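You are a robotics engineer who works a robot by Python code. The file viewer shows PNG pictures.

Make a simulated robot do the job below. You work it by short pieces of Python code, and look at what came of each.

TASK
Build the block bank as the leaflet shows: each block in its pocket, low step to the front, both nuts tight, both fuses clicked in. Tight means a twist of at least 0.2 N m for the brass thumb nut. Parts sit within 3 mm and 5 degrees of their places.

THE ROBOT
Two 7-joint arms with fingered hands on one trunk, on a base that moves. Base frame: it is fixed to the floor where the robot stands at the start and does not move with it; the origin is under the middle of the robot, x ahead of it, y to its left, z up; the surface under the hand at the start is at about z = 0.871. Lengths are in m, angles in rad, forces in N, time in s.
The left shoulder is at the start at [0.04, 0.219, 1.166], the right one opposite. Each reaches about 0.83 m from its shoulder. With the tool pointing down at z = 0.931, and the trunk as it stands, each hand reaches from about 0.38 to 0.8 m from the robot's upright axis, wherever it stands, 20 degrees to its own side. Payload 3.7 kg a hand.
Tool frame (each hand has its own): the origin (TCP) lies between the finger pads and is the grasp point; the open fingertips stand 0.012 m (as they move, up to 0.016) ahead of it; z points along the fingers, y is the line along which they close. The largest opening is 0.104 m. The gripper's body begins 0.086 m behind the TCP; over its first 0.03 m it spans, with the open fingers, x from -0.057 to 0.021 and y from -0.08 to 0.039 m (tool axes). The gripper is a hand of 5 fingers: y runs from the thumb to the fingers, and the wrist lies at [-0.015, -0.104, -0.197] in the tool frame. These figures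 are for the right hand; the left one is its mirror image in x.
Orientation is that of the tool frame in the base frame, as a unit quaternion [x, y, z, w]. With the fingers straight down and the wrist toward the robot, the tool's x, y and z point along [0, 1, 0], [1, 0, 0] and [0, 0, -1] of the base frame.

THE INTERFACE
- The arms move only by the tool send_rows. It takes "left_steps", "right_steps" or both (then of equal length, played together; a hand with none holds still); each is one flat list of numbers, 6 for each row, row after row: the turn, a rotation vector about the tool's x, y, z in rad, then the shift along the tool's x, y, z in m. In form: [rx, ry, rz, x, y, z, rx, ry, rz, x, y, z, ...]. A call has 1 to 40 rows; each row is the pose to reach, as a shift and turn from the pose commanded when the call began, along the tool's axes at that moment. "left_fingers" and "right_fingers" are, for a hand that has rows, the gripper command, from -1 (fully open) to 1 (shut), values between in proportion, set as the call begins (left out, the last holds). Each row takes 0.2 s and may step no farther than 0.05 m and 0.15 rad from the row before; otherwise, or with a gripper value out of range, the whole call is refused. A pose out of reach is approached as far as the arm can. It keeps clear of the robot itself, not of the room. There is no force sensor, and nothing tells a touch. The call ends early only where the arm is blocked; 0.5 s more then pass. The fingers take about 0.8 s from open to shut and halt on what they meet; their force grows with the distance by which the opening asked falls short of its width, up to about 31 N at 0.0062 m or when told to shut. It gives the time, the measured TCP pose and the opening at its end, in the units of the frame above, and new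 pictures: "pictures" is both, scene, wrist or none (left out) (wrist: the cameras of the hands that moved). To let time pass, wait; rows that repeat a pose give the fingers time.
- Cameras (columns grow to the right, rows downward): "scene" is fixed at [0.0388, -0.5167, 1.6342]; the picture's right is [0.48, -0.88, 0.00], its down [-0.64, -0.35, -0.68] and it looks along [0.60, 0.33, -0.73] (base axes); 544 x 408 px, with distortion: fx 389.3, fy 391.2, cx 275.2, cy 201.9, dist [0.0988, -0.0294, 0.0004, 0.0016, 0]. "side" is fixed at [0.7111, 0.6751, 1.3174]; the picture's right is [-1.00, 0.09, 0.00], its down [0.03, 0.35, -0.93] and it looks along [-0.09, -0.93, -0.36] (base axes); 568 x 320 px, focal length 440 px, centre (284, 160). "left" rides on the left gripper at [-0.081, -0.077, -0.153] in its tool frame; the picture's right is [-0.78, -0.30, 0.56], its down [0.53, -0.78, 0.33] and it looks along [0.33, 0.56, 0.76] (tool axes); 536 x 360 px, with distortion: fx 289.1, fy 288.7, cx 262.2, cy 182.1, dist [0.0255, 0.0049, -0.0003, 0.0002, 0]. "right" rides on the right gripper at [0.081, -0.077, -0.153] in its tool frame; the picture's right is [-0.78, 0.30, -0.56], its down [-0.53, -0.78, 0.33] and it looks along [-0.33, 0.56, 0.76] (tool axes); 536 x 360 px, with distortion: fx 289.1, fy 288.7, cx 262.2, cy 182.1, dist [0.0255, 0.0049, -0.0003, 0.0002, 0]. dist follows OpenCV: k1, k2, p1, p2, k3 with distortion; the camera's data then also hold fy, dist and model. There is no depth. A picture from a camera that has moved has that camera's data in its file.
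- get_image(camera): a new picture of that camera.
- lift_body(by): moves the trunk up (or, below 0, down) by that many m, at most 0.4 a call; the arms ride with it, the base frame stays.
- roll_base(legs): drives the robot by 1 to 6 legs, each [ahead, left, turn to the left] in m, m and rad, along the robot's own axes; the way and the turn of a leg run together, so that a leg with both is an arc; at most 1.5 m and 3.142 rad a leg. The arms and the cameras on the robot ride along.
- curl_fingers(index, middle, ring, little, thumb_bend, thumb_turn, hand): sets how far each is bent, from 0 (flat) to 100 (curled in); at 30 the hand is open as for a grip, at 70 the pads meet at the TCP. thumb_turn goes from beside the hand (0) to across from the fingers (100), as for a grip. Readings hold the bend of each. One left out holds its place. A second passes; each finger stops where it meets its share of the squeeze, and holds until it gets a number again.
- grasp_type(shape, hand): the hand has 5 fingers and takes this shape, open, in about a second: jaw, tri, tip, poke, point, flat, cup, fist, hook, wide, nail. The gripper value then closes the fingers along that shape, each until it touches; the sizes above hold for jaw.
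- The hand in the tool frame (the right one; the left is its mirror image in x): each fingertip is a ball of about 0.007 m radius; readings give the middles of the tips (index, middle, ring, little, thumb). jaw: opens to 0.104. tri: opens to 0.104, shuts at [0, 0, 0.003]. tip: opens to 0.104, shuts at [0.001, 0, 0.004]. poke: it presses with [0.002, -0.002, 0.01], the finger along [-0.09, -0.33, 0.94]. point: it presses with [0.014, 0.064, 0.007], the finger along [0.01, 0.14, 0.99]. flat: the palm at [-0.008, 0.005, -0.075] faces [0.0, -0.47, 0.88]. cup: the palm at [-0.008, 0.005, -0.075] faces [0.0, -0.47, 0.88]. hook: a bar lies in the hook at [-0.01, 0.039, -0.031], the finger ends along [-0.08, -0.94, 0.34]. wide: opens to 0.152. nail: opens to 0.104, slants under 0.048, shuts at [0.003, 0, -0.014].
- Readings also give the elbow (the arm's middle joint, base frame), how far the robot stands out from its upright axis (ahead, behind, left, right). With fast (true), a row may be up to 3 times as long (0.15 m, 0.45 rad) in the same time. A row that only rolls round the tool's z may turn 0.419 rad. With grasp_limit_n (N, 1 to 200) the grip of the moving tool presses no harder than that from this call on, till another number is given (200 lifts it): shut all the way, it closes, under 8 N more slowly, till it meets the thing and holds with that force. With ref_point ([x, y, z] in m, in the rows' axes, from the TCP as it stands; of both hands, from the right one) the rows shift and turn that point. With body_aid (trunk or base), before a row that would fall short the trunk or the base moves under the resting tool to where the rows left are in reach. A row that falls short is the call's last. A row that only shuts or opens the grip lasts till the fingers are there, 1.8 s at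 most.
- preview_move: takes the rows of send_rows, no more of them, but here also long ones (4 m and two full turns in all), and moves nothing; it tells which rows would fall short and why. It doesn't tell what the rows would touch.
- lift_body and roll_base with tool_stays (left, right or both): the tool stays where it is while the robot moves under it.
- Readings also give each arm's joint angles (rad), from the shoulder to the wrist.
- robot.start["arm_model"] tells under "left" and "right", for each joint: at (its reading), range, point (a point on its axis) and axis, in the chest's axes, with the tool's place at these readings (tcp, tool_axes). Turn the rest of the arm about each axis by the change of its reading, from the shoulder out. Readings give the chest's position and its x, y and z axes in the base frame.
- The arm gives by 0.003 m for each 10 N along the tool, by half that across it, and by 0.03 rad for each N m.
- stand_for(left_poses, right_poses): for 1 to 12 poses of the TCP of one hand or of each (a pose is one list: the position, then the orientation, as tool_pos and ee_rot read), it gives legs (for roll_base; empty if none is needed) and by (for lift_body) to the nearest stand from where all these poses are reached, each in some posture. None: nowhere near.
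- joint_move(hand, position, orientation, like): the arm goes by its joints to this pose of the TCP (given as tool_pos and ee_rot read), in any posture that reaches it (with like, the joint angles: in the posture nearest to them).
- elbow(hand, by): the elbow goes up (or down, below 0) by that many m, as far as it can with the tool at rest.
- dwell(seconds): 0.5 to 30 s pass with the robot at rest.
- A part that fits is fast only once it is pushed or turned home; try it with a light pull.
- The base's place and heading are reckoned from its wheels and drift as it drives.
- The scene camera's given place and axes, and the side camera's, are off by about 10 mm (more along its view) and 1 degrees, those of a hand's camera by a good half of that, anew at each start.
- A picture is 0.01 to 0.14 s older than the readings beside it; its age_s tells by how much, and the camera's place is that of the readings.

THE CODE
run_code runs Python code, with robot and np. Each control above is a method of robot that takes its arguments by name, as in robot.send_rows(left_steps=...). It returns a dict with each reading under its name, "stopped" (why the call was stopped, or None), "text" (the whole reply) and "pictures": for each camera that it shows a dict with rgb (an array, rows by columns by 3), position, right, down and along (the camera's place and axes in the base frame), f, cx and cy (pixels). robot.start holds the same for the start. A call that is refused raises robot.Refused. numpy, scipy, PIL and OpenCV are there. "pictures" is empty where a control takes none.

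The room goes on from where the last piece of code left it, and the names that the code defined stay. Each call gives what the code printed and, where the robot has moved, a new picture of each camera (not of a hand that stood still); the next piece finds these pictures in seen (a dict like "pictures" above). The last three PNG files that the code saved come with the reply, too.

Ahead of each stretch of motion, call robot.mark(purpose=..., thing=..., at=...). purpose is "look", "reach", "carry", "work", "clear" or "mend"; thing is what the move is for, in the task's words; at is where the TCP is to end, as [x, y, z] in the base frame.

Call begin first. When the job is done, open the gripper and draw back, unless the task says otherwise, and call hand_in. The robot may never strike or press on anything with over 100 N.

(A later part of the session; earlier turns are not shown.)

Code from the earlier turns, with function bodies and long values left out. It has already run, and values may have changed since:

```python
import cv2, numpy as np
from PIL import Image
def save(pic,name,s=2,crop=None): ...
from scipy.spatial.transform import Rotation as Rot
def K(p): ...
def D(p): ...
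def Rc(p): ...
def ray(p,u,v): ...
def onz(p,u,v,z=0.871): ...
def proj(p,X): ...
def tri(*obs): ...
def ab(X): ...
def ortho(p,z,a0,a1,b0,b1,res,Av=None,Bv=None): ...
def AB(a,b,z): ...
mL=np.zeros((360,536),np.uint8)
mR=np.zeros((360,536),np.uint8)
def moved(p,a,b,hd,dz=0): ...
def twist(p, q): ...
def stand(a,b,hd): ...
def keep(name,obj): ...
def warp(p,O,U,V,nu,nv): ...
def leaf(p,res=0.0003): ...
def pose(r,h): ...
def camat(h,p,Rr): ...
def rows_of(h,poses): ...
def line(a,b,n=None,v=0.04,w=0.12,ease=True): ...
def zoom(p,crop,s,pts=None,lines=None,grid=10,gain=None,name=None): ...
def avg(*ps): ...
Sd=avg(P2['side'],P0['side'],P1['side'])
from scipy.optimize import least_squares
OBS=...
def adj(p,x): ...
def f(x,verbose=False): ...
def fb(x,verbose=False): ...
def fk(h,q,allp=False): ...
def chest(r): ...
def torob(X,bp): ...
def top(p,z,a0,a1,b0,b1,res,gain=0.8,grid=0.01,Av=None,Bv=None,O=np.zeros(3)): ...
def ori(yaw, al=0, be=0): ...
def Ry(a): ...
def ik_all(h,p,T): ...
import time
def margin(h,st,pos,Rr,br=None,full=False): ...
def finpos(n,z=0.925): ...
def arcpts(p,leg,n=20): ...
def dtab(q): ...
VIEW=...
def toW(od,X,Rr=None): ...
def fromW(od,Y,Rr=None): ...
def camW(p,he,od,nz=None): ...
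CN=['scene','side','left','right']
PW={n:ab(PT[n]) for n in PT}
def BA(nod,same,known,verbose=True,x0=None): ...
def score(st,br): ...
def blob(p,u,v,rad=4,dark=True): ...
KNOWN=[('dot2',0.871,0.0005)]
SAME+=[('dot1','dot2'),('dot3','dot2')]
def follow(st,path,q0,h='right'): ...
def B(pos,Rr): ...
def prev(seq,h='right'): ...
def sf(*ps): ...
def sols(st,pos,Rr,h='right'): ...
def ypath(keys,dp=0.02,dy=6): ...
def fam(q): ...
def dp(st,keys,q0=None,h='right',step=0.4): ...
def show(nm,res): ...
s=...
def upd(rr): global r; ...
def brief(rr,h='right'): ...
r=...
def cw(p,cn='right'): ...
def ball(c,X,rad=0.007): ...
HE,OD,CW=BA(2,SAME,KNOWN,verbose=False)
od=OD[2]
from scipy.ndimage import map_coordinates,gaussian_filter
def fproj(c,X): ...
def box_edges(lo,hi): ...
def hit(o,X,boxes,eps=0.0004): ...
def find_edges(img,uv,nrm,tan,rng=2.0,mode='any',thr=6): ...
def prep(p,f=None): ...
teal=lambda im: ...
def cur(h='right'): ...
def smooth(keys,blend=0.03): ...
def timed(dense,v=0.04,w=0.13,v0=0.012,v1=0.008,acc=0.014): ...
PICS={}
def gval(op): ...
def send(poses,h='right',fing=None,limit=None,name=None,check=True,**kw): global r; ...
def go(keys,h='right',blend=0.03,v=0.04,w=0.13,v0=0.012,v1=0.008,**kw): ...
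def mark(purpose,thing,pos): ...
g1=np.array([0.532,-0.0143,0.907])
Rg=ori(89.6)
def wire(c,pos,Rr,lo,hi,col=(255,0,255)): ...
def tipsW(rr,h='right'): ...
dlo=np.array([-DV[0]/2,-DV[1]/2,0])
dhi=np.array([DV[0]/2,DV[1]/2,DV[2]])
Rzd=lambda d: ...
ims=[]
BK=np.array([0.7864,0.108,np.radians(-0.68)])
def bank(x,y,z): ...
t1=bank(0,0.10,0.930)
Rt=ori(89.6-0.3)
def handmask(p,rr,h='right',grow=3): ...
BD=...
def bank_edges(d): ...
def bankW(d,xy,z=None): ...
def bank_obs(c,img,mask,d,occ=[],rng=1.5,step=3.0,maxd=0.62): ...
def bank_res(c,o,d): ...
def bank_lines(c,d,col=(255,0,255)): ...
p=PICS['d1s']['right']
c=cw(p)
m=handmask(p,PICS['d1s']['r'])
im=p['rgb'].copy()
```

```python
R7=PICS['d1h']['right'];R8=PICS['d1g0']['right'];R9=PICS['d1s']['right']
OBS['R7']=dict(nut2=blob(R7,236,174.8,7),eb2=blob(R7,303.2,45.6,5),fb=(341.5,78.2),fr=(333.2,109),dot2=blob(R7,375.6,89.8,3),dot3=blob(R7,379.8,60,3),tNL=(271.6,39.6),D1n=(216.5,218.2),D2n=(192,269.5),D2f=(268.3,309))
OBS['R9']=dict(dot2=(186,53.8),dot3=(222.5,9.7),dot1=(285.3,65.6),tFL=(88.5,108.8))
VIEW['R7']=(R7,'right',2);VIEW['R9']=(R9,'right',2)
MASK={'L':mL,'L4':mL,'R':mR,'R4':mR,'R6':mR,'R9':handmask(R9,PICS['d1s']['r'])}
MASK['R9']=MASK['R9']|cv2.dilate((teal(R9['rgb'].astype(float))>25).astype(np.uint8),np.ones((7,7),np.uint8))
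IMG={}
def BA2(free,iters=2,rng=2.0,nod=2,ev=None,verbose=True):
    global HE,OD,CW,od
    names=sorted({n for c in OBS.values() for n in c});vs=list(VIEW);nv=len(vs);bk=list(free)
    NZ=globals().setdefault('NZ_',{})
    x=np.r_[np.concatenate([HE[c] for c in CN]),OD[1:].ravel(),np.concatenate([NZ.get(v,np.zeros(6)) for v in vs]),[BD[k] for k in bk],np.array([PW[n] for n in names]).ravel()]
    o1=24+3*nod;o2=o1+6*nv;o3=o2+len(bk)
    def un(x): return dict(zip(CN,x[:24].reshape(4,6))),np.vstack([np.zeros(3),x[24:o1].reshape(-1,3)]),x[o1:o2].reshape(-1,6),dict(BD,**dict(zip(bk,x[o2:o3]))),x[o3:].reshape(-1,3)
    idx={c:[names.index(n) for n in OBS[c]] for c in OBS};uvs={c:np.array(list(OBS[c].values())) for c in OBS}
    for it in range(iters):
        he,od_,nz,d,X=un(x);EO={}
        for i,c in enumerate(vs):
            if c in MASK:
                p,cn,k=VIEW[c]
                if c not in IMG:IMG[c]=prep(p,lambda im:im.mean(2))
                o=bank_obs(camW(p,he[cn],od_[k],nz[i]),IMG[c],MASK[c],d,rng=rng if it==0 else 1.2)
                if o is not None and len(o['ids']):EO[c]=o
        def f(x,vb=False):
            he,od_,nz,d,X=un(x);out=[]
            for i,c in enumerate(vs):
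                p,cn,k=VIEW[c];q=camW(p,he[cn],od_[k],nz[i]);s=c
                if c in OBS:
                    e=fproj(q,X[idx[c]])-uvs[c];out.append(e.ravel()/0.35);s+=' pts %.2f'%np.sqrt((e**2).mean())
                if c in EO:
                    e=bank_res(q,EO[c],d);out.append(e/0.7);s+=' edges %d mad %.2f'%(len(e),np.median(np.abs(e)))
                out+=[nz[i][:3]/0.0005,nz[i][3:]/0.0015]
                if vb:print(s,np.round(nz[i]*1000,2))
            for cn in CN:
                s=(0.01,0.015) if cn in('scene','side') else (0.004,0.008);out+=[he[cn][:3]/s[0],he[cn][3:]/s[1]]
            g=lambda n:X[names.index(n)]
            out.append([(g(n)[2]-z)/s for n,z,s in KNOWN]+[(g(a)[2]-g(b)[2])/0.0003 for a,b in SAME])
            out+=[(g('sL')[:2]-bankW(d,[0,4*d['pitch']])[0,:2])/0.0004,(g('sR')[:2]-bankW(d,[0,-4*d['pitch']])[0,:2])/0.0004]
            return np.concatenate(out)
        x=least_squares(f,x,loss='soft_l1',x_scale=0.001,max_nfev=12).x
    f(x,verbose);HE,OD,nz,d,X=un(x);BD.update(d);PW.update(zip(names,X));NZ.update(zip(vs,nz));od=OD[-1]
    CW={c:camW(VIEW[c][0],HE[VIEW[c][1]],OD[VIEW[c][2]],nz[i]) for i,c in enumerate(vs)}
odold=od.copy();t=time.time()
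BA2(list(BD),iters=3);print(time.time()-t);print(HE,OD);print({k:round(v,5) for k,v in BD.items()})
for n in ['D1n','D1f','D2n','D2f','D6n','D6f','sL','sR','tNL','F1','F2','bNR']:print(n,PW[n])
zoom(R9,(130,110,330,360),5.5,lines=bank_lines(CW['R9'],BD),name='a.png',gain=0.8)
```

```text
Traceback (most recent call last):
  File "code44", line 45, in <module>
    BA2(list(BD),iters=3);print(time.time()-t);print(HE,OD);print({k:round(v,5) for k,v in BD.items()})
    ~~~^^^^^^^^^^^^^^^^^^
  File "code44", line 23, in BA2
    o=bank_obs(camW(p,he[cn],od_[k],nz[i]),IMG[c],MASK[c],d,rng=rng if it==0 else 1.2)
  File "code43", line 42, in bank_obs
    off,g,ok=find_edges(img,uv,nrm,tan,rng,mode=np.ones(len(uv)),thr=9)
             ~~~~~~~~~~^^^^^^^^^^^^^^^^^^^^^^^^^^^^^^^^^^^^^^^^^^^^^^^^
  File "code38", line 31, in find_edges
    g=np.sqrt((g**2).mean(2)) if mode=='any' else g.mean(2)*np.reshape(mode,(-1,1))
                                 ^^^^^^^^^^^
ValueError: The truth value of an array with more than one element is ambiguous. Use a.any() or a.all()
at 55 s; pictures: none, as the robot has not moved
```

```python
def find_edges(img,uv,nrm,tan,rng=2.0,mode=None,thr=6):
    s=np.arange(-rng-1,rng+1.01,0.25);prof=0
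    for t in(-1,0,1):
        P=uv[:,None]+s[None,:,None]*nrm[:,None]+t*0.8*tan[:,None]
        prof=prof+np.stack([map_coordinates(img[...,k],[P[...,1],P[...,0]],order=3,prefilter=False,mode='nearest') for k in range(img.shape[2])],-1)/3
    g=prof[:,4:]-prof[:,:-4];ss=s[2:-2]
    g=np.sqrt((g**2).mean(2)) if mode is None else g.mean(2)*np.reshape(mode,(-1,1))
    loc=(g[:,1:-1]>=g[:,:-2])&(g[:,1:-1]>=g[:,2:]);sc=np.where(loc,g[:,1:-1]*np.exp(-0.5*(ss[1:-1]/(rng*0.9))**2),-1)
    j=sc.argmax(1)+1;i=np.arange(len(uv));a,b,c=g[i,j-1],g[i,j],g[i,j+1]
    off=ss[j]+0.25*0.5*(a-c)/np.minimum(a-2*b+c,-1e-9)
    return off,b,(sc.max(1)>0)&(b>thr)
t=time.time()
BA2(list(BD),iters=3);print(time.time()-t);print(HE,OD);print({k:round(float(v),5) for k,v in BD.items()})
for n in ['D1n','D1f','D2n','D2f','D6n','D6f','sL','sR','tNL','F1','F2','bNR']:print(n,PW[n])
zoom(R9,(130,110,330,360),5.5,lines=bank_lines(CW['R9'],BD),name='a.png',gain=0.8)
```

```text
S pts 0.24 [ 0.01  0.01 -0.01  0.   -0.   -0.08]
Sd pts 0.24 [ 0.02  0.   -0.    0.05  0.01 -0.12]
L pts 0.23 edges 476 mad 0.07 [ 0.01 -0.   -0.21 -0.13  0.   -0.31]
R pts 0.42 edges 225 mad 0.06 [-0.04 -0.01  0.17  1.16  0.15  0.76]
R4 pts 0.37 [ 0.01  0.05 -0.03 -0.12 -0.55 -0.24]
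L4 pts 0.20 [-0.01 -0.05  0.16 -0.06 -0.07  0.08]
R5 pts 0.15 [-0.11 -0.04 -0.42 -0.57  1.08 -0.14]
R6 pts 0.11 [-0.12  0.05 -0.04 -0.5   0.01  0.19]
R7 pts 0.13 [-0.04 -0.29  0.02  1.1  -0.27  0.11]
R9 pts 0.09 edges 219 mad 0.15 [ 0.31  0.26  0.14  0.44 -0.69 -0.64]
29.607486486434937
{'scene': array([ 0.0005, -0.0014,  0.0133,  0.0003,  0.0055,  0.0065]), 'side': array([-0.0102,  0.0017,  0.0012, -0.0059,  0.016 ,  0.0047]), 'left': array([ 0.0011, -0.0004,  0.0026,  0.0035,  0.0126,  0.0021]), 'right': array([-0.0031,  0.0049,  0.0045,  0.011 ,  0.0013,  0.0039])} [[ 0.      0.      0.    ]
 [ 0.0136 -0.0071 -0.0263]
 [ 0.0186 -0.0024 -0.0296]]
{'a': 0.78679, 'b': 0.10675, 'psi': -0.01035, 'zr': 0.89467, 'pitch': 0.03993, 'pw': 0.01415, 'pl': 0.02375, 'sw': 0.00259, 'sl': 0.02963, 'ro': 0.037, 're': 0.179}
D1n [ 0.5046 -0.0143  0.9139]
D1f [ 0.5616 -0.0149  0.9138]
D2n [ 0.5039 -0.05    0.914 ]
D2f [ 0.5614 -0.0505  0.9138]
D6n [ 0.5019 -0.1931  0.9138]
D6f [ 0.56   -0.1937  0.9137]
sL [0.7886 0.2663 0.9444]
sR [ 0.7851 -0.0529  0.9443]
tNL [0.4865 0.2451 0.878 ]
F1 [0.8517 0.0762 0.897 ]
F2 [0.8522 0.136  0.897 ]
bNR [ 0.7384 -0.0728  0.8815]
at 55 s; pictures: a.png
```

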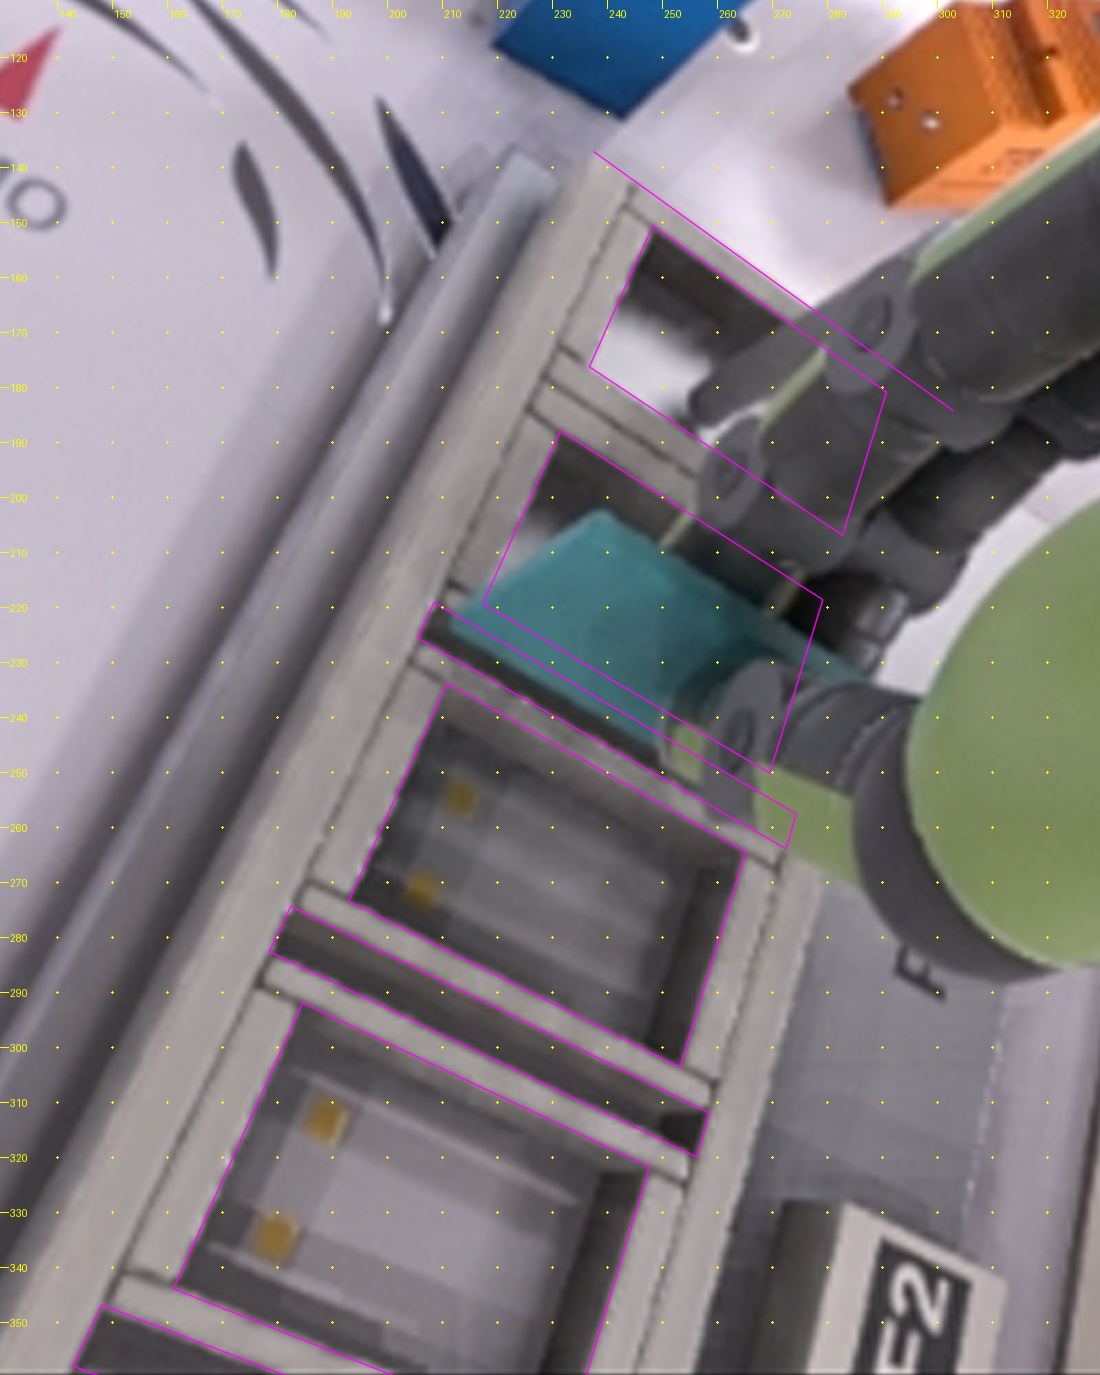

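```python
def obj_edges(boxes): return np.array([e for lo,hi in boxes for e in box_edges(lo,hi)])
def obj_obs(c,img,mask,pos,Rr,boxes,occ=[],rng=1.5,step=2.0,sil=True,signed=False,thr=6,endm=2.0,edges=None):
    E=obj_edges(boxes) if edges is None else edges;ids=[];ts=[]
    for i,e in enumerate(E):
        uv=fproj(c,pos+Rr.apply(e));Lp=np.linalg.norm(uv[1]-uv[0])
        if Lp<2*endm+0.5 or Lp>2000:continue
        n=max(1,int((Lp-2*endm)/step));ids+=[i]*n;ts+=list((endm+(np.arange(n)+0.5)/n*(Lp-2*endm))/Lp)
    ids=np.array(ids,int);ts=np.array(ts);dl=E[ids,1]-E[ids,0];Xl=E[ids,0]+dl*ts[:,None];X=pos+Rr.apply(Xl);uv=fproj(c,X)
    tan=fproj(c,pos+Rr.apply(Xl+dl*0.001))-uv;tan/=np.linalg.norm(tan,axis=1)[:,None];nrm=np.c_[-tan[:,1],tan[:,0]]
    own=[(pos,Rr,lo,hi) for lo,hi in boxes];H,Wd=img.shape[:2]
    ok=(uv[:,0]>4)&(uv[:,0]<Wd-5)&(uv[:,1]>4)&(uv[:,1]<H-5)&~hit(c['position'],X,own+list(occ))
    if mask is not None:ok[ok]=mask[uv[ok,1].astype(int),uv[ok,0].astype(int)]==0
    def inside(q):
        x=cv2.undistortPoints(q[:,None].astype(float),K(c),D(c))[:,0];return hit(c['position'],c['position']+np.c_[x,np.ones(len(x))]@Rc(c).T*3,own,0)
    ip,im_=inside(uv+nrm*0.7),inside(uv-nrm*0.7);nrm=nrm*np.where(im_&~ip,-1,1)[:,None];issil=ip!=im_
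    if sil:ok&=issil
    ids,ts,uv,nrm,tan=ids[ok],ts[ok],uv[ok],nrm[ok],tan[ok]
    if len(ids)==0:return dict(ids=ids,ts=ts,q=uv,n=nrm)
    off,g,ok=find_edges(img,uv,nrm,tan,rng,mode=np.ones(len(uv)) if signed else None,thr=thr)
    return dict(ids=ids[ok],ts=ts[ok],q=(uv+nrm*off[:,None])[ok],n=nrm[ok])
def obj_res(c,o,pos,Rr,boxes,edges=None):
    if len(o['ids'])==0:return np.zeros(0)
    E=obj_edges(boxes) if edges is None else edges;Xl=E[o['ids'],0]+(E[o['ids'],1]-E[o['ids'],0])*o['ts'][:,None]
    return ((fproj(c,pos+Rr.apply(Xl))-o['q'])*o['n']).sum(1)
def dbox(d): return [(np.array([-d[0]/2,-d[1]/2,0]),np.array([d[0]/2,d[1]/2,d[2]]))]
MASK2={'R6':mR,'R7':handmask(R7,PICS['d1h']['r']),'R':mR,'R4':mR,'L4':mL}
IM3={v:prep(VIEW[v][0]) for v in MASK2}
x=np.r_[0.058,0.004,0.036,np.array([[0.5331-0.0004*i,-0.0146-0.0358*i,-0.0103,0] for i in range(6)]).ravel()]
def dpose(x,i): a,b,ps,ro=x[3+4*i:7+4*i];return np.array([a,b,0.878]),Rot.from_rotvec([ro,0,ps])
for it in range(3):
    O={}
    for v in MASK2:
        for i in range(6):
            occ=[(*dpose(x,j),*dbox(x)[0]) for j in range(6) if j!=i]+[(*dpose(x,i),[-0.021,s*0.0045-0.003,0],[0.021,s*0.0045+0.003,0.009]) for s in(-1,1)]
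            if (dpose(x,i)[0]-CW[v]['position'])@CW[v]['along']<0.08:continue
            o=obj_obs(CW[v],IM3[v],MASK2[v],*dpose(x,i),dbox(x),occ,rng=1.5 if it==0 else 1.0)
            if len(o['ids']):O[v,i]=o
    ff=lambda x:np.concatenate([obj_res(CW[v],o,*dpose(x,i),dbox(x))/0.3 for (v,i),o in O.items()]+[x[6::4]/0.03])
    x=least_squares(ff,x,loss='soft_l1',x_scale=0.001).x
print(x[:3]);print(x[3:].reshape(6,4));print({k:(len(o['ids']),round(float(np.mean(obj_res(CW[k[0]],o,*dpose(x,k[1]),dbox(x)))),2)) for k,o in O.items()})
DIVX=x.copy()
zoom(R7,(135,200,320,360),7,lines=sum([wire(CW['R7'],*dpose(x,i),*dbox(x)[0]) for i in range(3)],[]),pts=np.vstack([O['R7',i]['q'] for i in range(3)]),name='a.png',gain=0.7)
```

```text
[0.0566 0.0043 0.0356]
[[ 0.5328 -0.0135 -0.0106  0.0306]
 [ 0.5326 -0.0494 -0.0093  0.0258]
 [ 0.5321 -0.0856 -0.0147  0.0136]
 [ 0.5315 -0.1212 -0.0099  0.0217]
 [ 0.531  -0.1573 -0.0106  0.0208]
 [ 0.5305 -0.1944 -0.0107 -0.0249]]
{('R6', 0): (40, -0.1), ('R6', 1): (42, -0.07), ('R6', 2): (69, -0.1), ('R7', 0): (32, 0.02), ('R7', 1): (61, 0.01), ('R7', 2): (40, 0.38), ('R', 0): (20, -0.03), ('R', 1): (34, -0.1), ('R', 2): (32, -0.1), ('R', 3): (34, -0.02), ('R', 4): (57, 0.14), ('R', 5): (31, -0.12), ('R4', 0): (29, 0.18), ('R4', 1): (30, 0.15), ('R4', 2): (33, 0.07), ('R4', 3): (31, 0.01), ('R4', 4): (32, 0.0), ('R4', 5): (33, -0.13), ('L4', 0): (28, -0.03), ('L4', 1): (31, -0.17), ('L4', 2): (3, -0.18)}
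at 55 s; pictures: a.png
```

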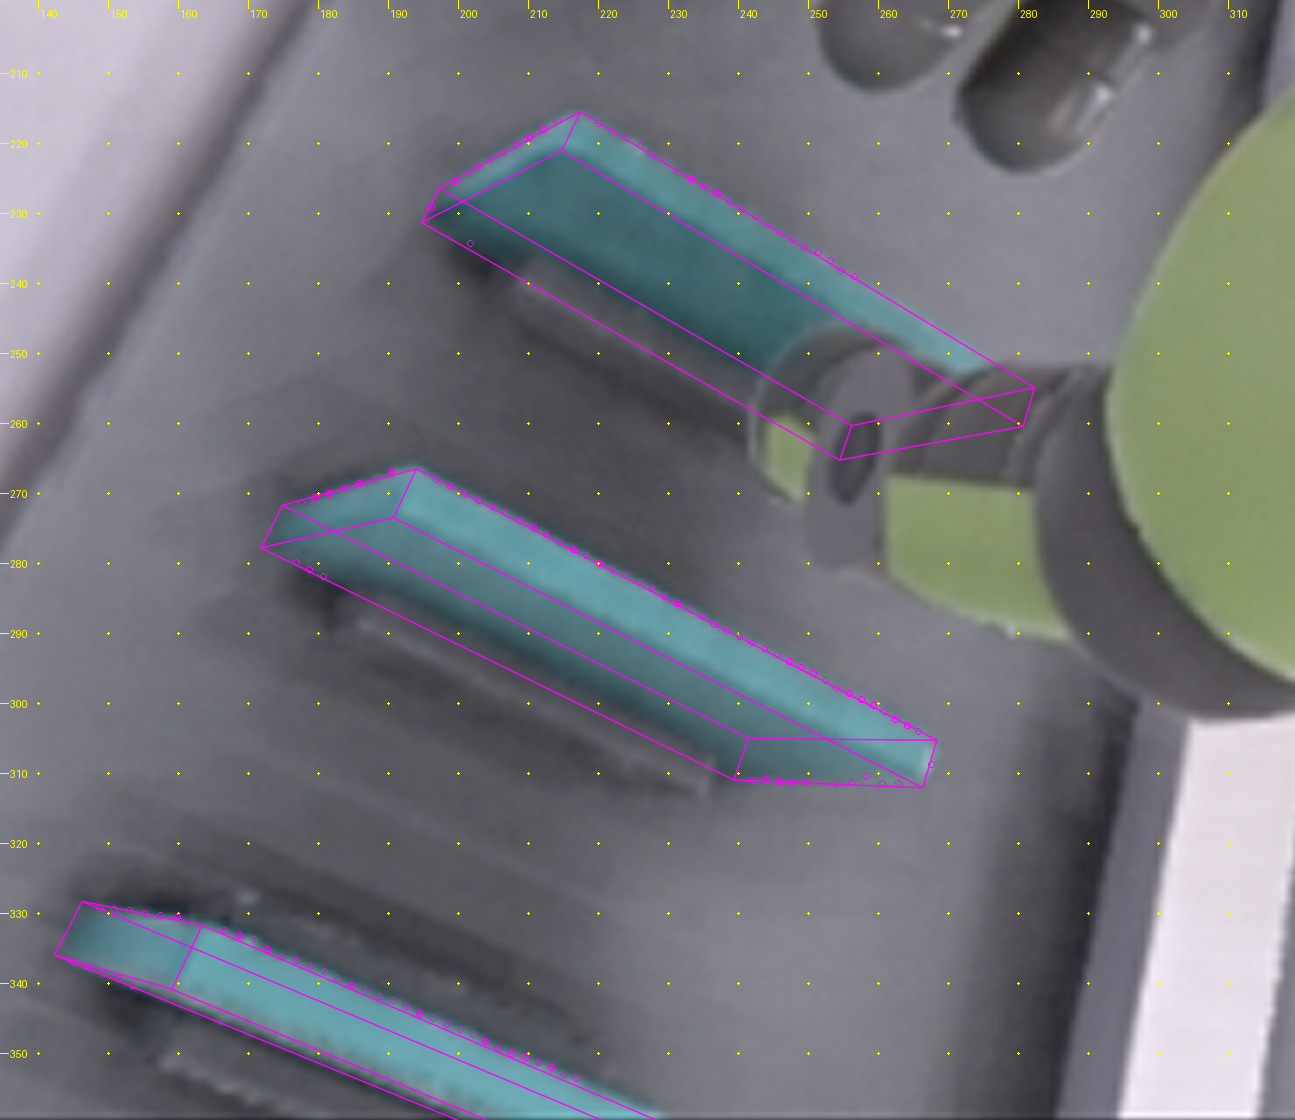

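```python
DV=np.array([0.057,0.0042,0.0357]);DB=dbox(DV)
def cpose(c): return np.array(c['position']),Rot.from_matrix(Rc(c))
def rel(A,Bp): return A[1].inv().apply(Bp[0]-A[0]),A[1].inv()*Bp[1]
def comp(A,Bp): return A[0]+A[1].apply(Bp[0]),A[1]*Bp[1]
def inv(A): return -A[1].inv().apply(A[0]),A[1].inv()
def loc_bank(name,occ=[],extra=None,verbose=True,h='right'):
    p=PICS[name][h];m=handmask(p,PICS[name]['r'],h)
    if extra is not None:m=m|extra
    img=prep(p,lambda im:im.mean(2));x=np.zeros(6)
    c0=camW(p,HE[h],od);X0=c0['position']
    for it in range(3):
        o=bank_obs(camW(p,HE[h],od,x),img,m,BD,occ,rng=2.5 if it==0 else 1.3,maxd=0.35)
        f=lambda x:np.r_[bank_res(camW(p,HE[h],od,x),o,BD)/0.5,x[:3]/0.0006,x[3:]/0.0015]
        x=least_squares(f,x,loss='soft_l1',x_scale=0.001).x
    c=camW(p,HE[h],od,x)
    if verbose:print('bank fit',len(o['ids']),'mad %.2f'%np.median(np.abs(bank_res(c,o,BD))),'corr mm/mrad',np.round(x*1000,2))
    return c
def colmask(p,f,thr,grow=3): return cv2.dilate((f(p['rgb'].astype(float))>thr).astype(np.uint8),np.ones((2*grow+1,2*grow+1),np.uint8))
def fit_obj(views,P,boxes,piv,sp,sr,rng=2.5,verbose=True,iters=3,P0=None,**kw):
    """views: (cam,img,mask,occ); P prior pose; piv local pivot; sp,sr prior sigmas in object axes"""
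    piv=np.array(piv,float)
    def po(x):
        Rn=P[1]*Rot.from_rotvec(x[3:]);return P[0]+P[1].apply(piv+x[:3])-Rn.apply(piv),Rn
    x=np.zeros(6)
    if P0 is not None:x=np.r_[P[1].inv().apply(P0[0]+P0[1].apply(piv)-P[0])-piv,(P[1].inv()*P0[1]).as_rotvec()]
    for it in range(iters):
        O=[obj_obs(c,img,m,*po(x),boxes,occ,rng=rng if it==0 else max(1.2,rng/2**it),**kw) for c,img,m,occ in views]
        f=lambda x:np.concatenate([obj_res(v[0],o,*po(x),boxes,kw.get('edges'))/0.5 for v,o in zip(views,O)]+[x[:3]/np.array(sp),x[3:]/np.radians(sr)])
        s=least_squares(f,x,loss='soft_l1',x_scale=0.001);x=s.x
    cov=np.linalg.inv(s.jac.T@s.jac);sd=np.sqrt(np.diag(cov))
    if verbose:print('obj fit',[len(o['ids']) for o in O],'mad',[round(float(np.median(np.abs(obj_res(v[0],o,*po(x),boxes,kw.get('edges'))))),2) for v,o in zip(views,O) if len(o['ids'])],'d mm',np.round(x[:3]*1000,2),'deg',np.round(np.degrees(x[3:]),2),'sd',np.round(sd[:3]*1000,2),np.round(np.degrees(sd[3:]),2))
    return po(x),O
def bankpose(x,y,z): return bankW(BD,[x,y],z)[0],Rot.from_euler('z',BD['psi'])
def report(P,T):
    d,Rr=rel(T,P);print('offset from target mm',np.round(d*1000,2),'deg',np.round(np.degrees(Rr.as_rotvec()),2))
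def thumbmask(p,rr):  # tighter: only green/dark hand parts near the tips are left to the robust fit
    return handmask(p,rr,grow=0)
cg=cw(PICS['d1g1']['right']);Pg=(np.array([0.533,-0.0143,0.878]),Rzd(-0.6));INH=rel(cpose(cg),Pg)
c9=loc_bank('d1s',extra=colmask(R9,teal,25))
mT=np.zeros((360,536),np.uint8);cv2.fillPoly(mT,[np.array([(246,262),(246,238),(256,227),(272,227),(290,233),(536,233),(536,360),(300,360)],np.int32)],1);mT[:,286:]=1
Ph,O=fit_obj([(c9,prep(R9,teal),mT,[])],comp(cpose(c9),INH),DB,[0,0,0.025],[0.001,0.001,0.0004],[4,1.0,3],signed=True,thr=5,step=1.5)
Ts=bankpose(0,2.5*BD['pitch'],BD['zr']);report(Ph,Ts)
zoom(R9,(195,185,305,275),12,lines=wire(c9,*Ph,*DB[0]),pts=O[0]['q'],name='a.png',gain=0.8)
ps=PICS['d1s']['side'];cs=dict(CW['Sd'],rgb=ps['rgb']);zoom(cs,(160,195,225,250),16,lines=wire(cs,*Ph,*DB[0]),name='b.png',gain=0.7)
ps=PICS['d1s']['scene'];cs=dict(CW['S'],rgb=ps['rgb']);zoom(cs,(235,115,295,170),16,lines=wire(cs,*Ph,*DB[0]),name='c.png',gain=0.7)
```

```text
bank fit 216 mad 0.16 corr mm/mrad [ 0.39  0.22  0.17  0.48 -0.3  -0.21]
obj fit [68] mad [0.09] d mm [2.04 1.17 0.1 ] deg [-0.76 -2.14 -0.  ] sd [0.17 0.25 0.41] [0.21 0.55 0.44]
offset from target mm [1.07 0.28 5.44] deg [-0.72 -1.96 -0.41]
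Traceback (most recent call last):
  File "code47", line 45, in <module>
    ps=PICS['d1s']['side'];cs=dict(CW['Sd'],rgb=ps['rgb']);zoom(cs,(160,195,225,250),16,lines=wire(cs,*Ph,*DB[0]),name='b.png',gain=0.7)
       ~~~~~~~~~~~^^^^^^^^
KeyError: 'side'
at 55 s; pictures: a.png
```

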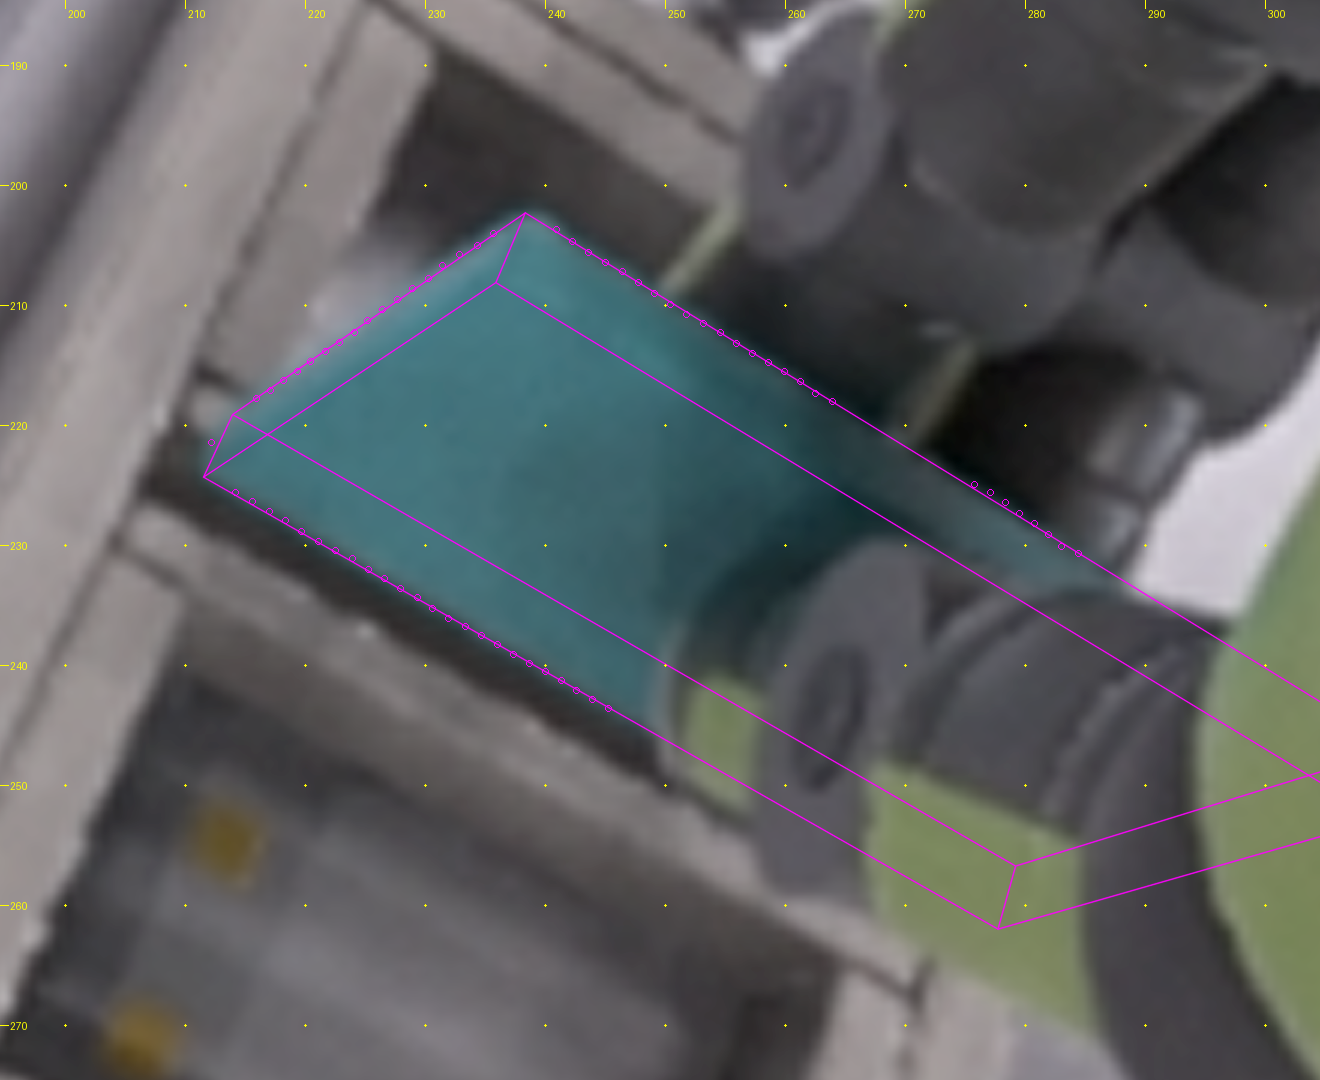

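```python
_send=send
def send(poses,h='right',name=None,**kw):
    rr=_send(poses,h,name=name,**kw)
    if name:PICS[name]['side']=robot.get_image(camera='side')['pictures']['side']
    return rr
PICS['d1s']['side']=robot.get_image(camera='side')['pictures']['side']
def fixedcam(name,cn): return dict(CW['Sd' if cn=='side' else 'S'],rgb=PICS[name][cn]['rgb'])
cs=fixedcam('d1s','side');zoom(cs,(160,195,225,250),16,lines=wire(cs,*Ph,*DB[0])+bank_lines(cs,BD,(255,255,0)),name='b.png',gain=0.6,grid=0)
zoom(cs,(160,195,225,250),16,name='a.png',gain=0.6)
cs=fixedcam('d1s','scene');zoom(cs,(235,115,295,170),16,lines=wire(cs,*Ph,*DB[0]),name='c.png',gain=0.7)
```

```text
at 55 s; pictures: b.png, a.png, c.png
```

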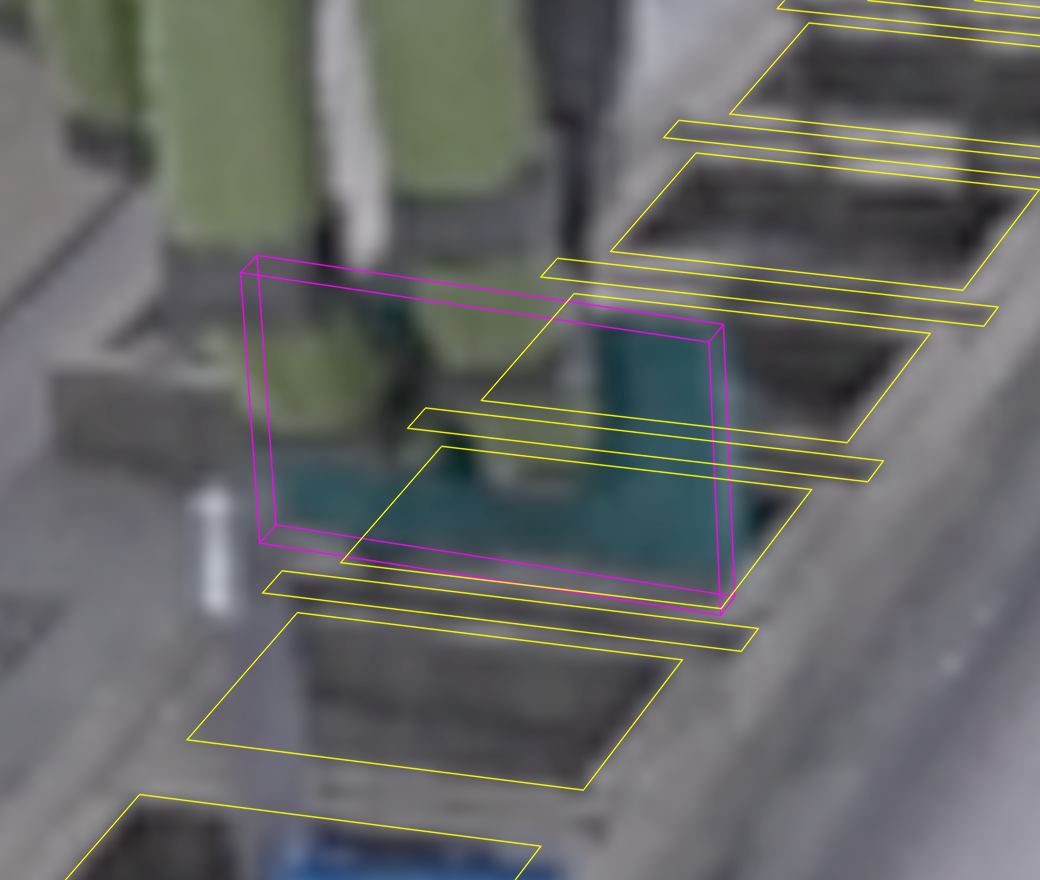

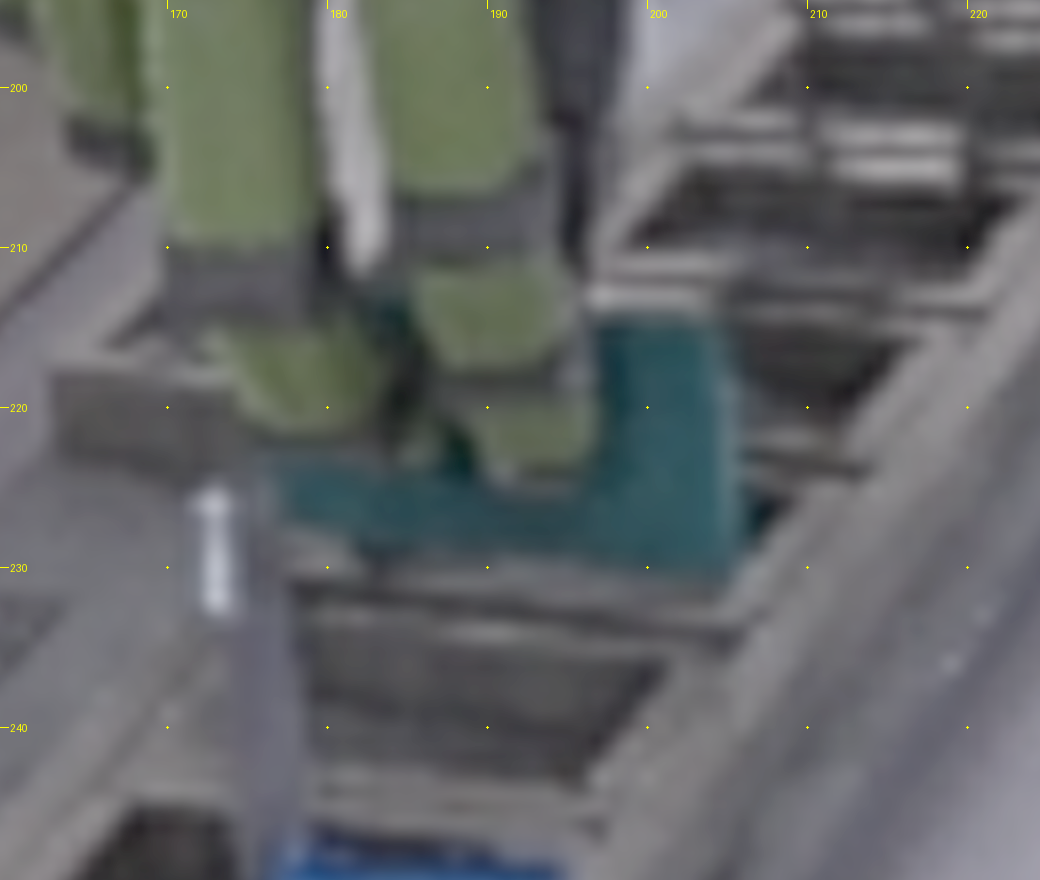

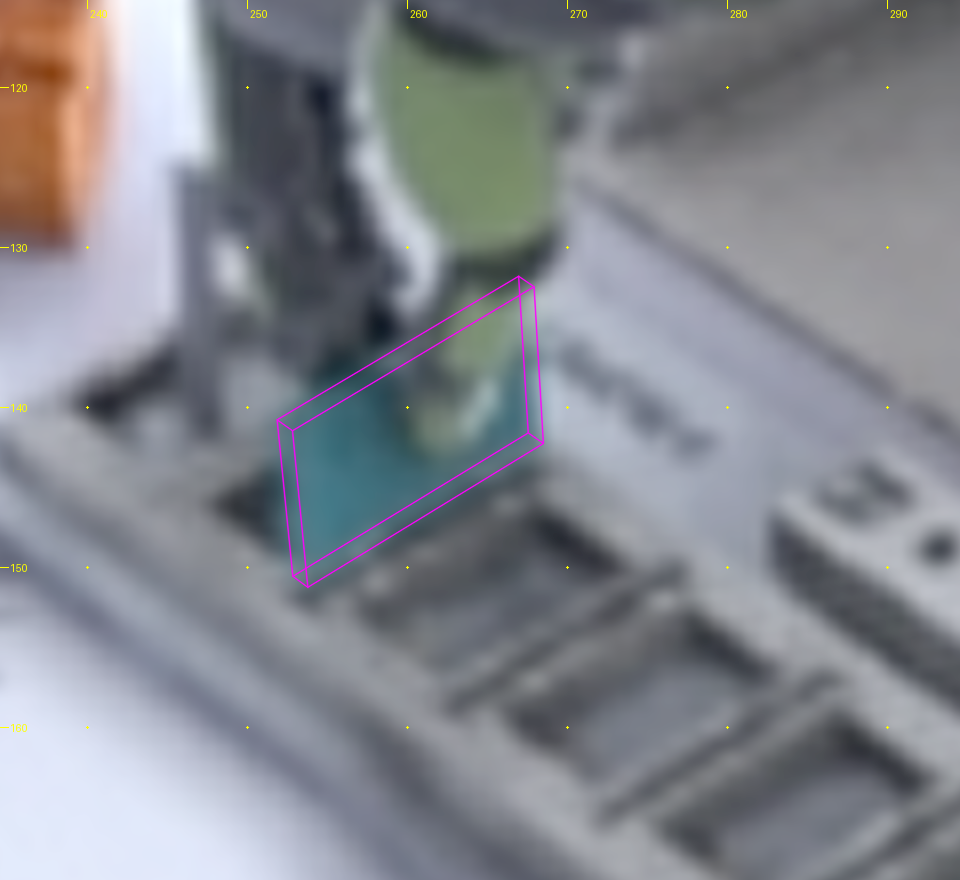

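```python
# refine the fixed cameras on the bank's edges (unobstructed pictures)
for v in('S','Sd'):
    c0=CW[v];img=prep(c0,lambda im:im.mean(2));x=np.zeros(6)
    for it in range(2):
        o=bank_obs(adj(c0,x),img,None,BD,rng=1.0,step=1.5,maxd=2)
        ns=list(OBS[v]);Xp=np.array([PW[n] for n in ns]);uv=np.array([OBS[v][n] for n in ns])
        x=least_squares(lambda x:np.r_[bank_res(adj(c0,x),o,BD)/0.6,(fproj(adj(c0,x),Xp)-uv).ravel()/0.35,x/0.004],x,loss='soft_l1',x_scale=0.001).x
    print(v,len(o['ids']),np.median(np.abs(bank_res(c0,o,BD))),np.median(np.abs(bank_res(adj(c0,x),o,BD))),x*1000,fproj(adj(c0,x),bankW(BD,[[0,0.1],[0,-0.1]]))-fproj(c0,bankW(BD,[[0,0.1],[0,-0.1]])))
    CW[v]=adj(c0,x)
cs=fixedcam('d1s','side');cc=fixedcam('d1s','scene')
mS=np.zeros((320,568),np.uint8);mS[:226,:196]=1;mS[:,:179]=1
mC=np.zeros((408,544),np.uint8);mC[:139,:]=1
V3=[(c9,prep(R9,teal),mT,[]),(cs,prep(cs,teal),mS,[]),(cc,prep(cc,teal),mC,[])]
P=comp(cpose(c9),INH);top0=np.array([0,0,0.0357])
def po(x):
    Rn=P[1]*Rot.from_rotvec(x[3:6]);return P[0]+P[1].apply(top0+x[:3])-Rn.apply([0,0,x[6]]),Rn
bx=lambda x:dbox([x[7],x[8],x[6]])
x=np.r_[0.001,0.001,0,0,0,0,0.033,0.057,0.0042]
for it in range(3):
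    O=[obj_obs(c,img,m,*po(x),bx(x),occ,rng=2 if it==0 else 1.2,signed=True,thr=4,step=1.2,endm=1.5) for c,img,m,occ in V3]
    s=least_squares(lambda x:np.concatenate([obj_res(v[0],o,*po(x),bx(x))/0.5 for v,o in zip(V3,O)]+[x[:3]/[0.002,0.002,0.0007],x[3:6]/0.06,[(x[7]-0.057)/0.0005,(x[8]-0.0042)/0.0002]]),x,loss='soft_l1',x_scale=0.001);x=s.x
print(x*1000,np.sqrt(np.diag(np.linalg.inv(s.jac.T@s.jac)))*1000,[(len(o['ids']),np.median(np.abs(obj_res(v[0],o,*po(x),bx(x))))) for v,o in zip(V3,O)]);report(po(x),Ts)
Image.fromarray(np.hstack([np.array(zoom(cs,(170,205,215,240),16,lines=wire(cs,*po(x),*bx(x)[0]),pts=O[1]['q'],gain=0.6)),np.array(zoom(cc,(243,125,283,160),16,lines=wire(cc,*po(x),*bx(x)[0]),pts=O[2]['q'],gain=0.7))])).save('a.png')
zoom(R9,(195,185,305,275),9,lines=wire(c9,*po(x),*bx(x)[0]),pts=O[0]['q'],name='b.png',gain=0.8)
cz=dict(CW['Sd'],rgb=Sd['rgb']);cl=CW['L4']
Image.fromarray(np.hstack([np.array(zoom(cz,(320,175,362,210),16,lines=wire(cz,*dpose(DIVX,0),*DB[0]),gain=0.6)),np.array(zoom(cl,(460,95,530,165),8,lines=wire(cl,*dpose(DIVX,0),*DB[0]),gain=0.6))])).save('c.png')
```

```text
Traceback (most recent call last):
  File "code49", line 8, in <module>
    x=least_squares(lambda x:np.r_[bank_res(adj(c0,x),o,BD)/0.6,(fproj(adj(c0,x),Xp)-uv).ravel()/0.35,x/0.004],x,loss='soft_l1',x_scale=0.001).x
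      ~~~~~~~~~~~~~^^^^^^^^^^^^^^^^^^^^^^^^^^^^^^^^^^^^^^^^^^^^^^^^^^^^^^^^^^^^^^^^^^^^^^^^^^^^^^^^^^^^^^^^^^^^^^^^^^^^^^^^^^^^^^^^^^^^^^^^^^^
  File "code49", line 8, in <lambda>
    x=least_squares(lambda x:np.r_[bank_res(adj(c0,x),o,BD)/0.6,(fproj(adj(c0,x),Xp)-uv).ravel()/0.35,x/0.004],x,loss='soft_l1',x_scale=0.001).x
                                   ~~~~~~~~^^^^^^^^^^^^^^^^
  File "code43", line 45, in bank_res
    E=bank_edges(d);xy=E[o['ids'],0]+(E[o['ids'],1]-E[o['ids'],0])*o['ts'][:,None]
                         ~^^^^^^^
TypeError: 'NoneType' object is not subscriptable
at 55 s; pictures: none, as the robot has not moved
```

```python
def bank_obs(c,img,mask,d,occ=[],rng=1.5,step=3.0,maxd=0.62,kmin=0.45):
    E=bank_edges(d);ids=[];ts=[]
    for i,e in enumerate(E):
        uv=fproj(c,bankW(d,e[:2]));Lp=np.linalg.norm(uv[1]-uv[0])
        if not np.isfinite(Lp) or Lp>3000 or Lp<5:continue
        n=max(1,int((Lp-4)/step));t=(2.2+(np.arange(n)+0.5)/n*(Lp-4.4))/Lp;ids+=[i]*n;ts+=list(t)
    ids=np.array(ids);ts=np.array(ts);xy=E[ids,0]+(E[ids,1]-E[ids,0])*ts[:,None];X=bankW(d,xy);uv=fproj(c,X)
    tan=fproj(c,bankW(d,xy+(E[ids,1]-E[ids,0])*0.001))-uv;tan/=np.linalg.norm(tan,axis=1)[:,None];nrm=np.c_[-tan[:,1],tan[:,0]]
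    br=fproj(c,bankW(d,xy+E[ids,2]*0.001))-uv;k=(br*nrm).sum(1);nrm*=np.sign(k)[:,None]
    H,Wd=img.shape[:2];ok=(uv[:,0]>4)&(uv[:,0]<Wd-5)&(uv[:,1]>4)&(uv[:,1]<H-5)&((X-c['position'])@c['along']>0.05)&(np.abs(k)>kmin)&(np.linalg.norm(X-c['position'],axis=1)<maxd)
    if mask is not None:ok[ok]=mask[uv[ok,1].astype(int),uv[ok,0].astype(int)]==0
    ok&=~hit(c['position'],X,occ)
    ids,ts,uv,nrm,tan=ids[ok],ts[ok],uv[ok],nrm[ok],tan[ok]
    if len(ids)==0:return dict(ids=ids,ts=ts,q=uv,n=nrm)
    off,g,ok=find_edges(img,uv,nrm,tan,rng,mode=np.ones(len(uv)),thr=9)
    return dict(ids=ids[ok],ts=ts[ok],q=(uv+nrm*off[:,None])[ok],n=nrm[ok])
for v in('S','Sd'):
    c0=CW[v];img=prep(c0,lambda im:im.mean(2));x=np.zeros(6)
    for it in range(2):
        o=bank_obs(adj(c0,x),img,None,BD,rng=1.0,step=1.5,maxd=2,kmin=0.1)
        ns=list(OBS[v]);Xp=np.array([PW[n] for n in ns]);uv=np.array([OBS[v][n] for n in ns])
        x=least_squares(lambda x:np.r_[bank_res(adj(c0,x),o,BD)/0.6,(fproj(adj(c0,x),Xp)-uv).ravel()/0.35,x/0.004],x,loss='soft_l1',x_scale=0.001).x
    print(v,len(o['ids']),np.median(np.abs(bank_res(c0,o,BD))),np.median(np.abs(bank_res(adj(c0,x),o,BD))),x*1000,fproj(adj(c0,x),bankW(BD,[[0,0.1],[0,-0.1]]))-fproj(c0,bankW(BD,[[0,0.1],[0,-0.1]])))
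    CW[v]=adj(c0,x)
cs=fixedcam('d1s','side');cc=fixedcam('d1s','scene')
mS=np.zeros((320,568),np.uint8);mS[:226,:196]=1;mS[:,:179]=1
mC=np.zeros((408,544),np.uint8);mC[:139,:]=1
V3=[(c9,prep(R9,teal),mT,[]),(cs,prep(cs,teal),mS,[]),(cc,prep(cc,teal),mC,[])]
P=comp(cpose(c9),INH);top0=np.array([0,0,0.0357])
def po(x):
    Rn=P[1]*Rot.from_rotvec(x[3:6]);return P[0]+P[1].apply(top0+x[:3])-Rn.apply([0,0,x[6]]),Rn
bx=lambda x:dbox([x[7],x[8],x[6]])
x=np.r_[0.001,0.001,0,0,0,0,0.033,0.057,0.0042]
for it in range(3):
    O=[obj_obs(c,img,m,*po(x),bx(x),occ,rng=2 if it==0 else 1.2,signed=True,thr=4,step=1.2,endm=1.5) for c,img,m,occ in V3]
    s=least_squares(lambda x:np.concatenate([obj_res(v[0],o,*po(x),bx(x))/0.5 for v,o in zip(V3,O)]+[x[:3]/[0.002,0.002,0.0007],x[3:6]/0.06,[(x[7]-0.057)/0.0005,(x[8]-0.0042)/0.0002]]),x,loss='soft_l1',x_scale=0.001);x=s.x
print(x*1000,np.sqrt(np.diag(np.linalg.inv(s.jac.T@s.jac)))*1000,[(len(o['ids']),np.median(np.abs(obj_res(v[0],o,*po(x),bx(x))))) for v,o in zip(V3,O)]);report(po(x),Ts)
Image.fromarray(np.hstack([np.array(zoom(cs,(170,205,215,240),16,lines=wire(cs,*po(x),*bx(x)[0]),pts=O[1]['q'],gain=0.6)),np.array(zoom(cc,(243,125,283,160),16,lines=wire(cc,*po(x),*bx(x)[0]),pts=O[2]['q'],gain=0.7))])).save('a.png')
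zoom(R9,(195,185,305,275),9,lines=wire(c9,*po(x),*bx(x)[0]),pts=O[0]['q'],name='b.png',gain=0.8)
cz=dict(CW['Sd'],rgb=Sd['rgb']);cl=CW['L4']
Image.fromarray(np.hstack([np.array(zoom(cz,(320,175,362,210),16,lines=wire(cz,*dpose(DIVX,0),*DB[0]),gain=0.6)),np.array(zoom(cl,(460,95,530,165),8,lines=wire(cl,*dpose(DIVX,0),*DB[0]),gain=0.6))])).save('c.png')
```

```text
S 392 0.12916402258220694 0.11452044473889372 [ 1.0704 -0.2806 -0.9637  0.9519  0.7847  0.3146] [[ 0.0565 -0.0696]
 [ 0.0976 -0.0819]]
Sd 512 0.22444203053100148 0.1795100305598549 [ 0.8067 -1.7221  1.0139  1.9148  0.6589 -0.5972] [[-0.1879  0.0953]
 [-0.1678 -0.1336]]
[  1.5556   1.7783  -0.4573 -74.1228  -5.4353  18.3166  32.2135  56.9931   4.0414] [ 0.2914  0.2677  0.4168 10.3849  8.4532  6.5248  0.4928  0.4838  0.2633] [(91, np.float64(0.11551547943478135)), (34, np.float64(0.1476068235875307)), (18, np.float64(0.12173542240086686))]
offset from target mm [-0.15 -1.15  8.45] deg [-4.19 -0.12  0.65]
at 55 s; pictures: a.png, b.png, c.png
```

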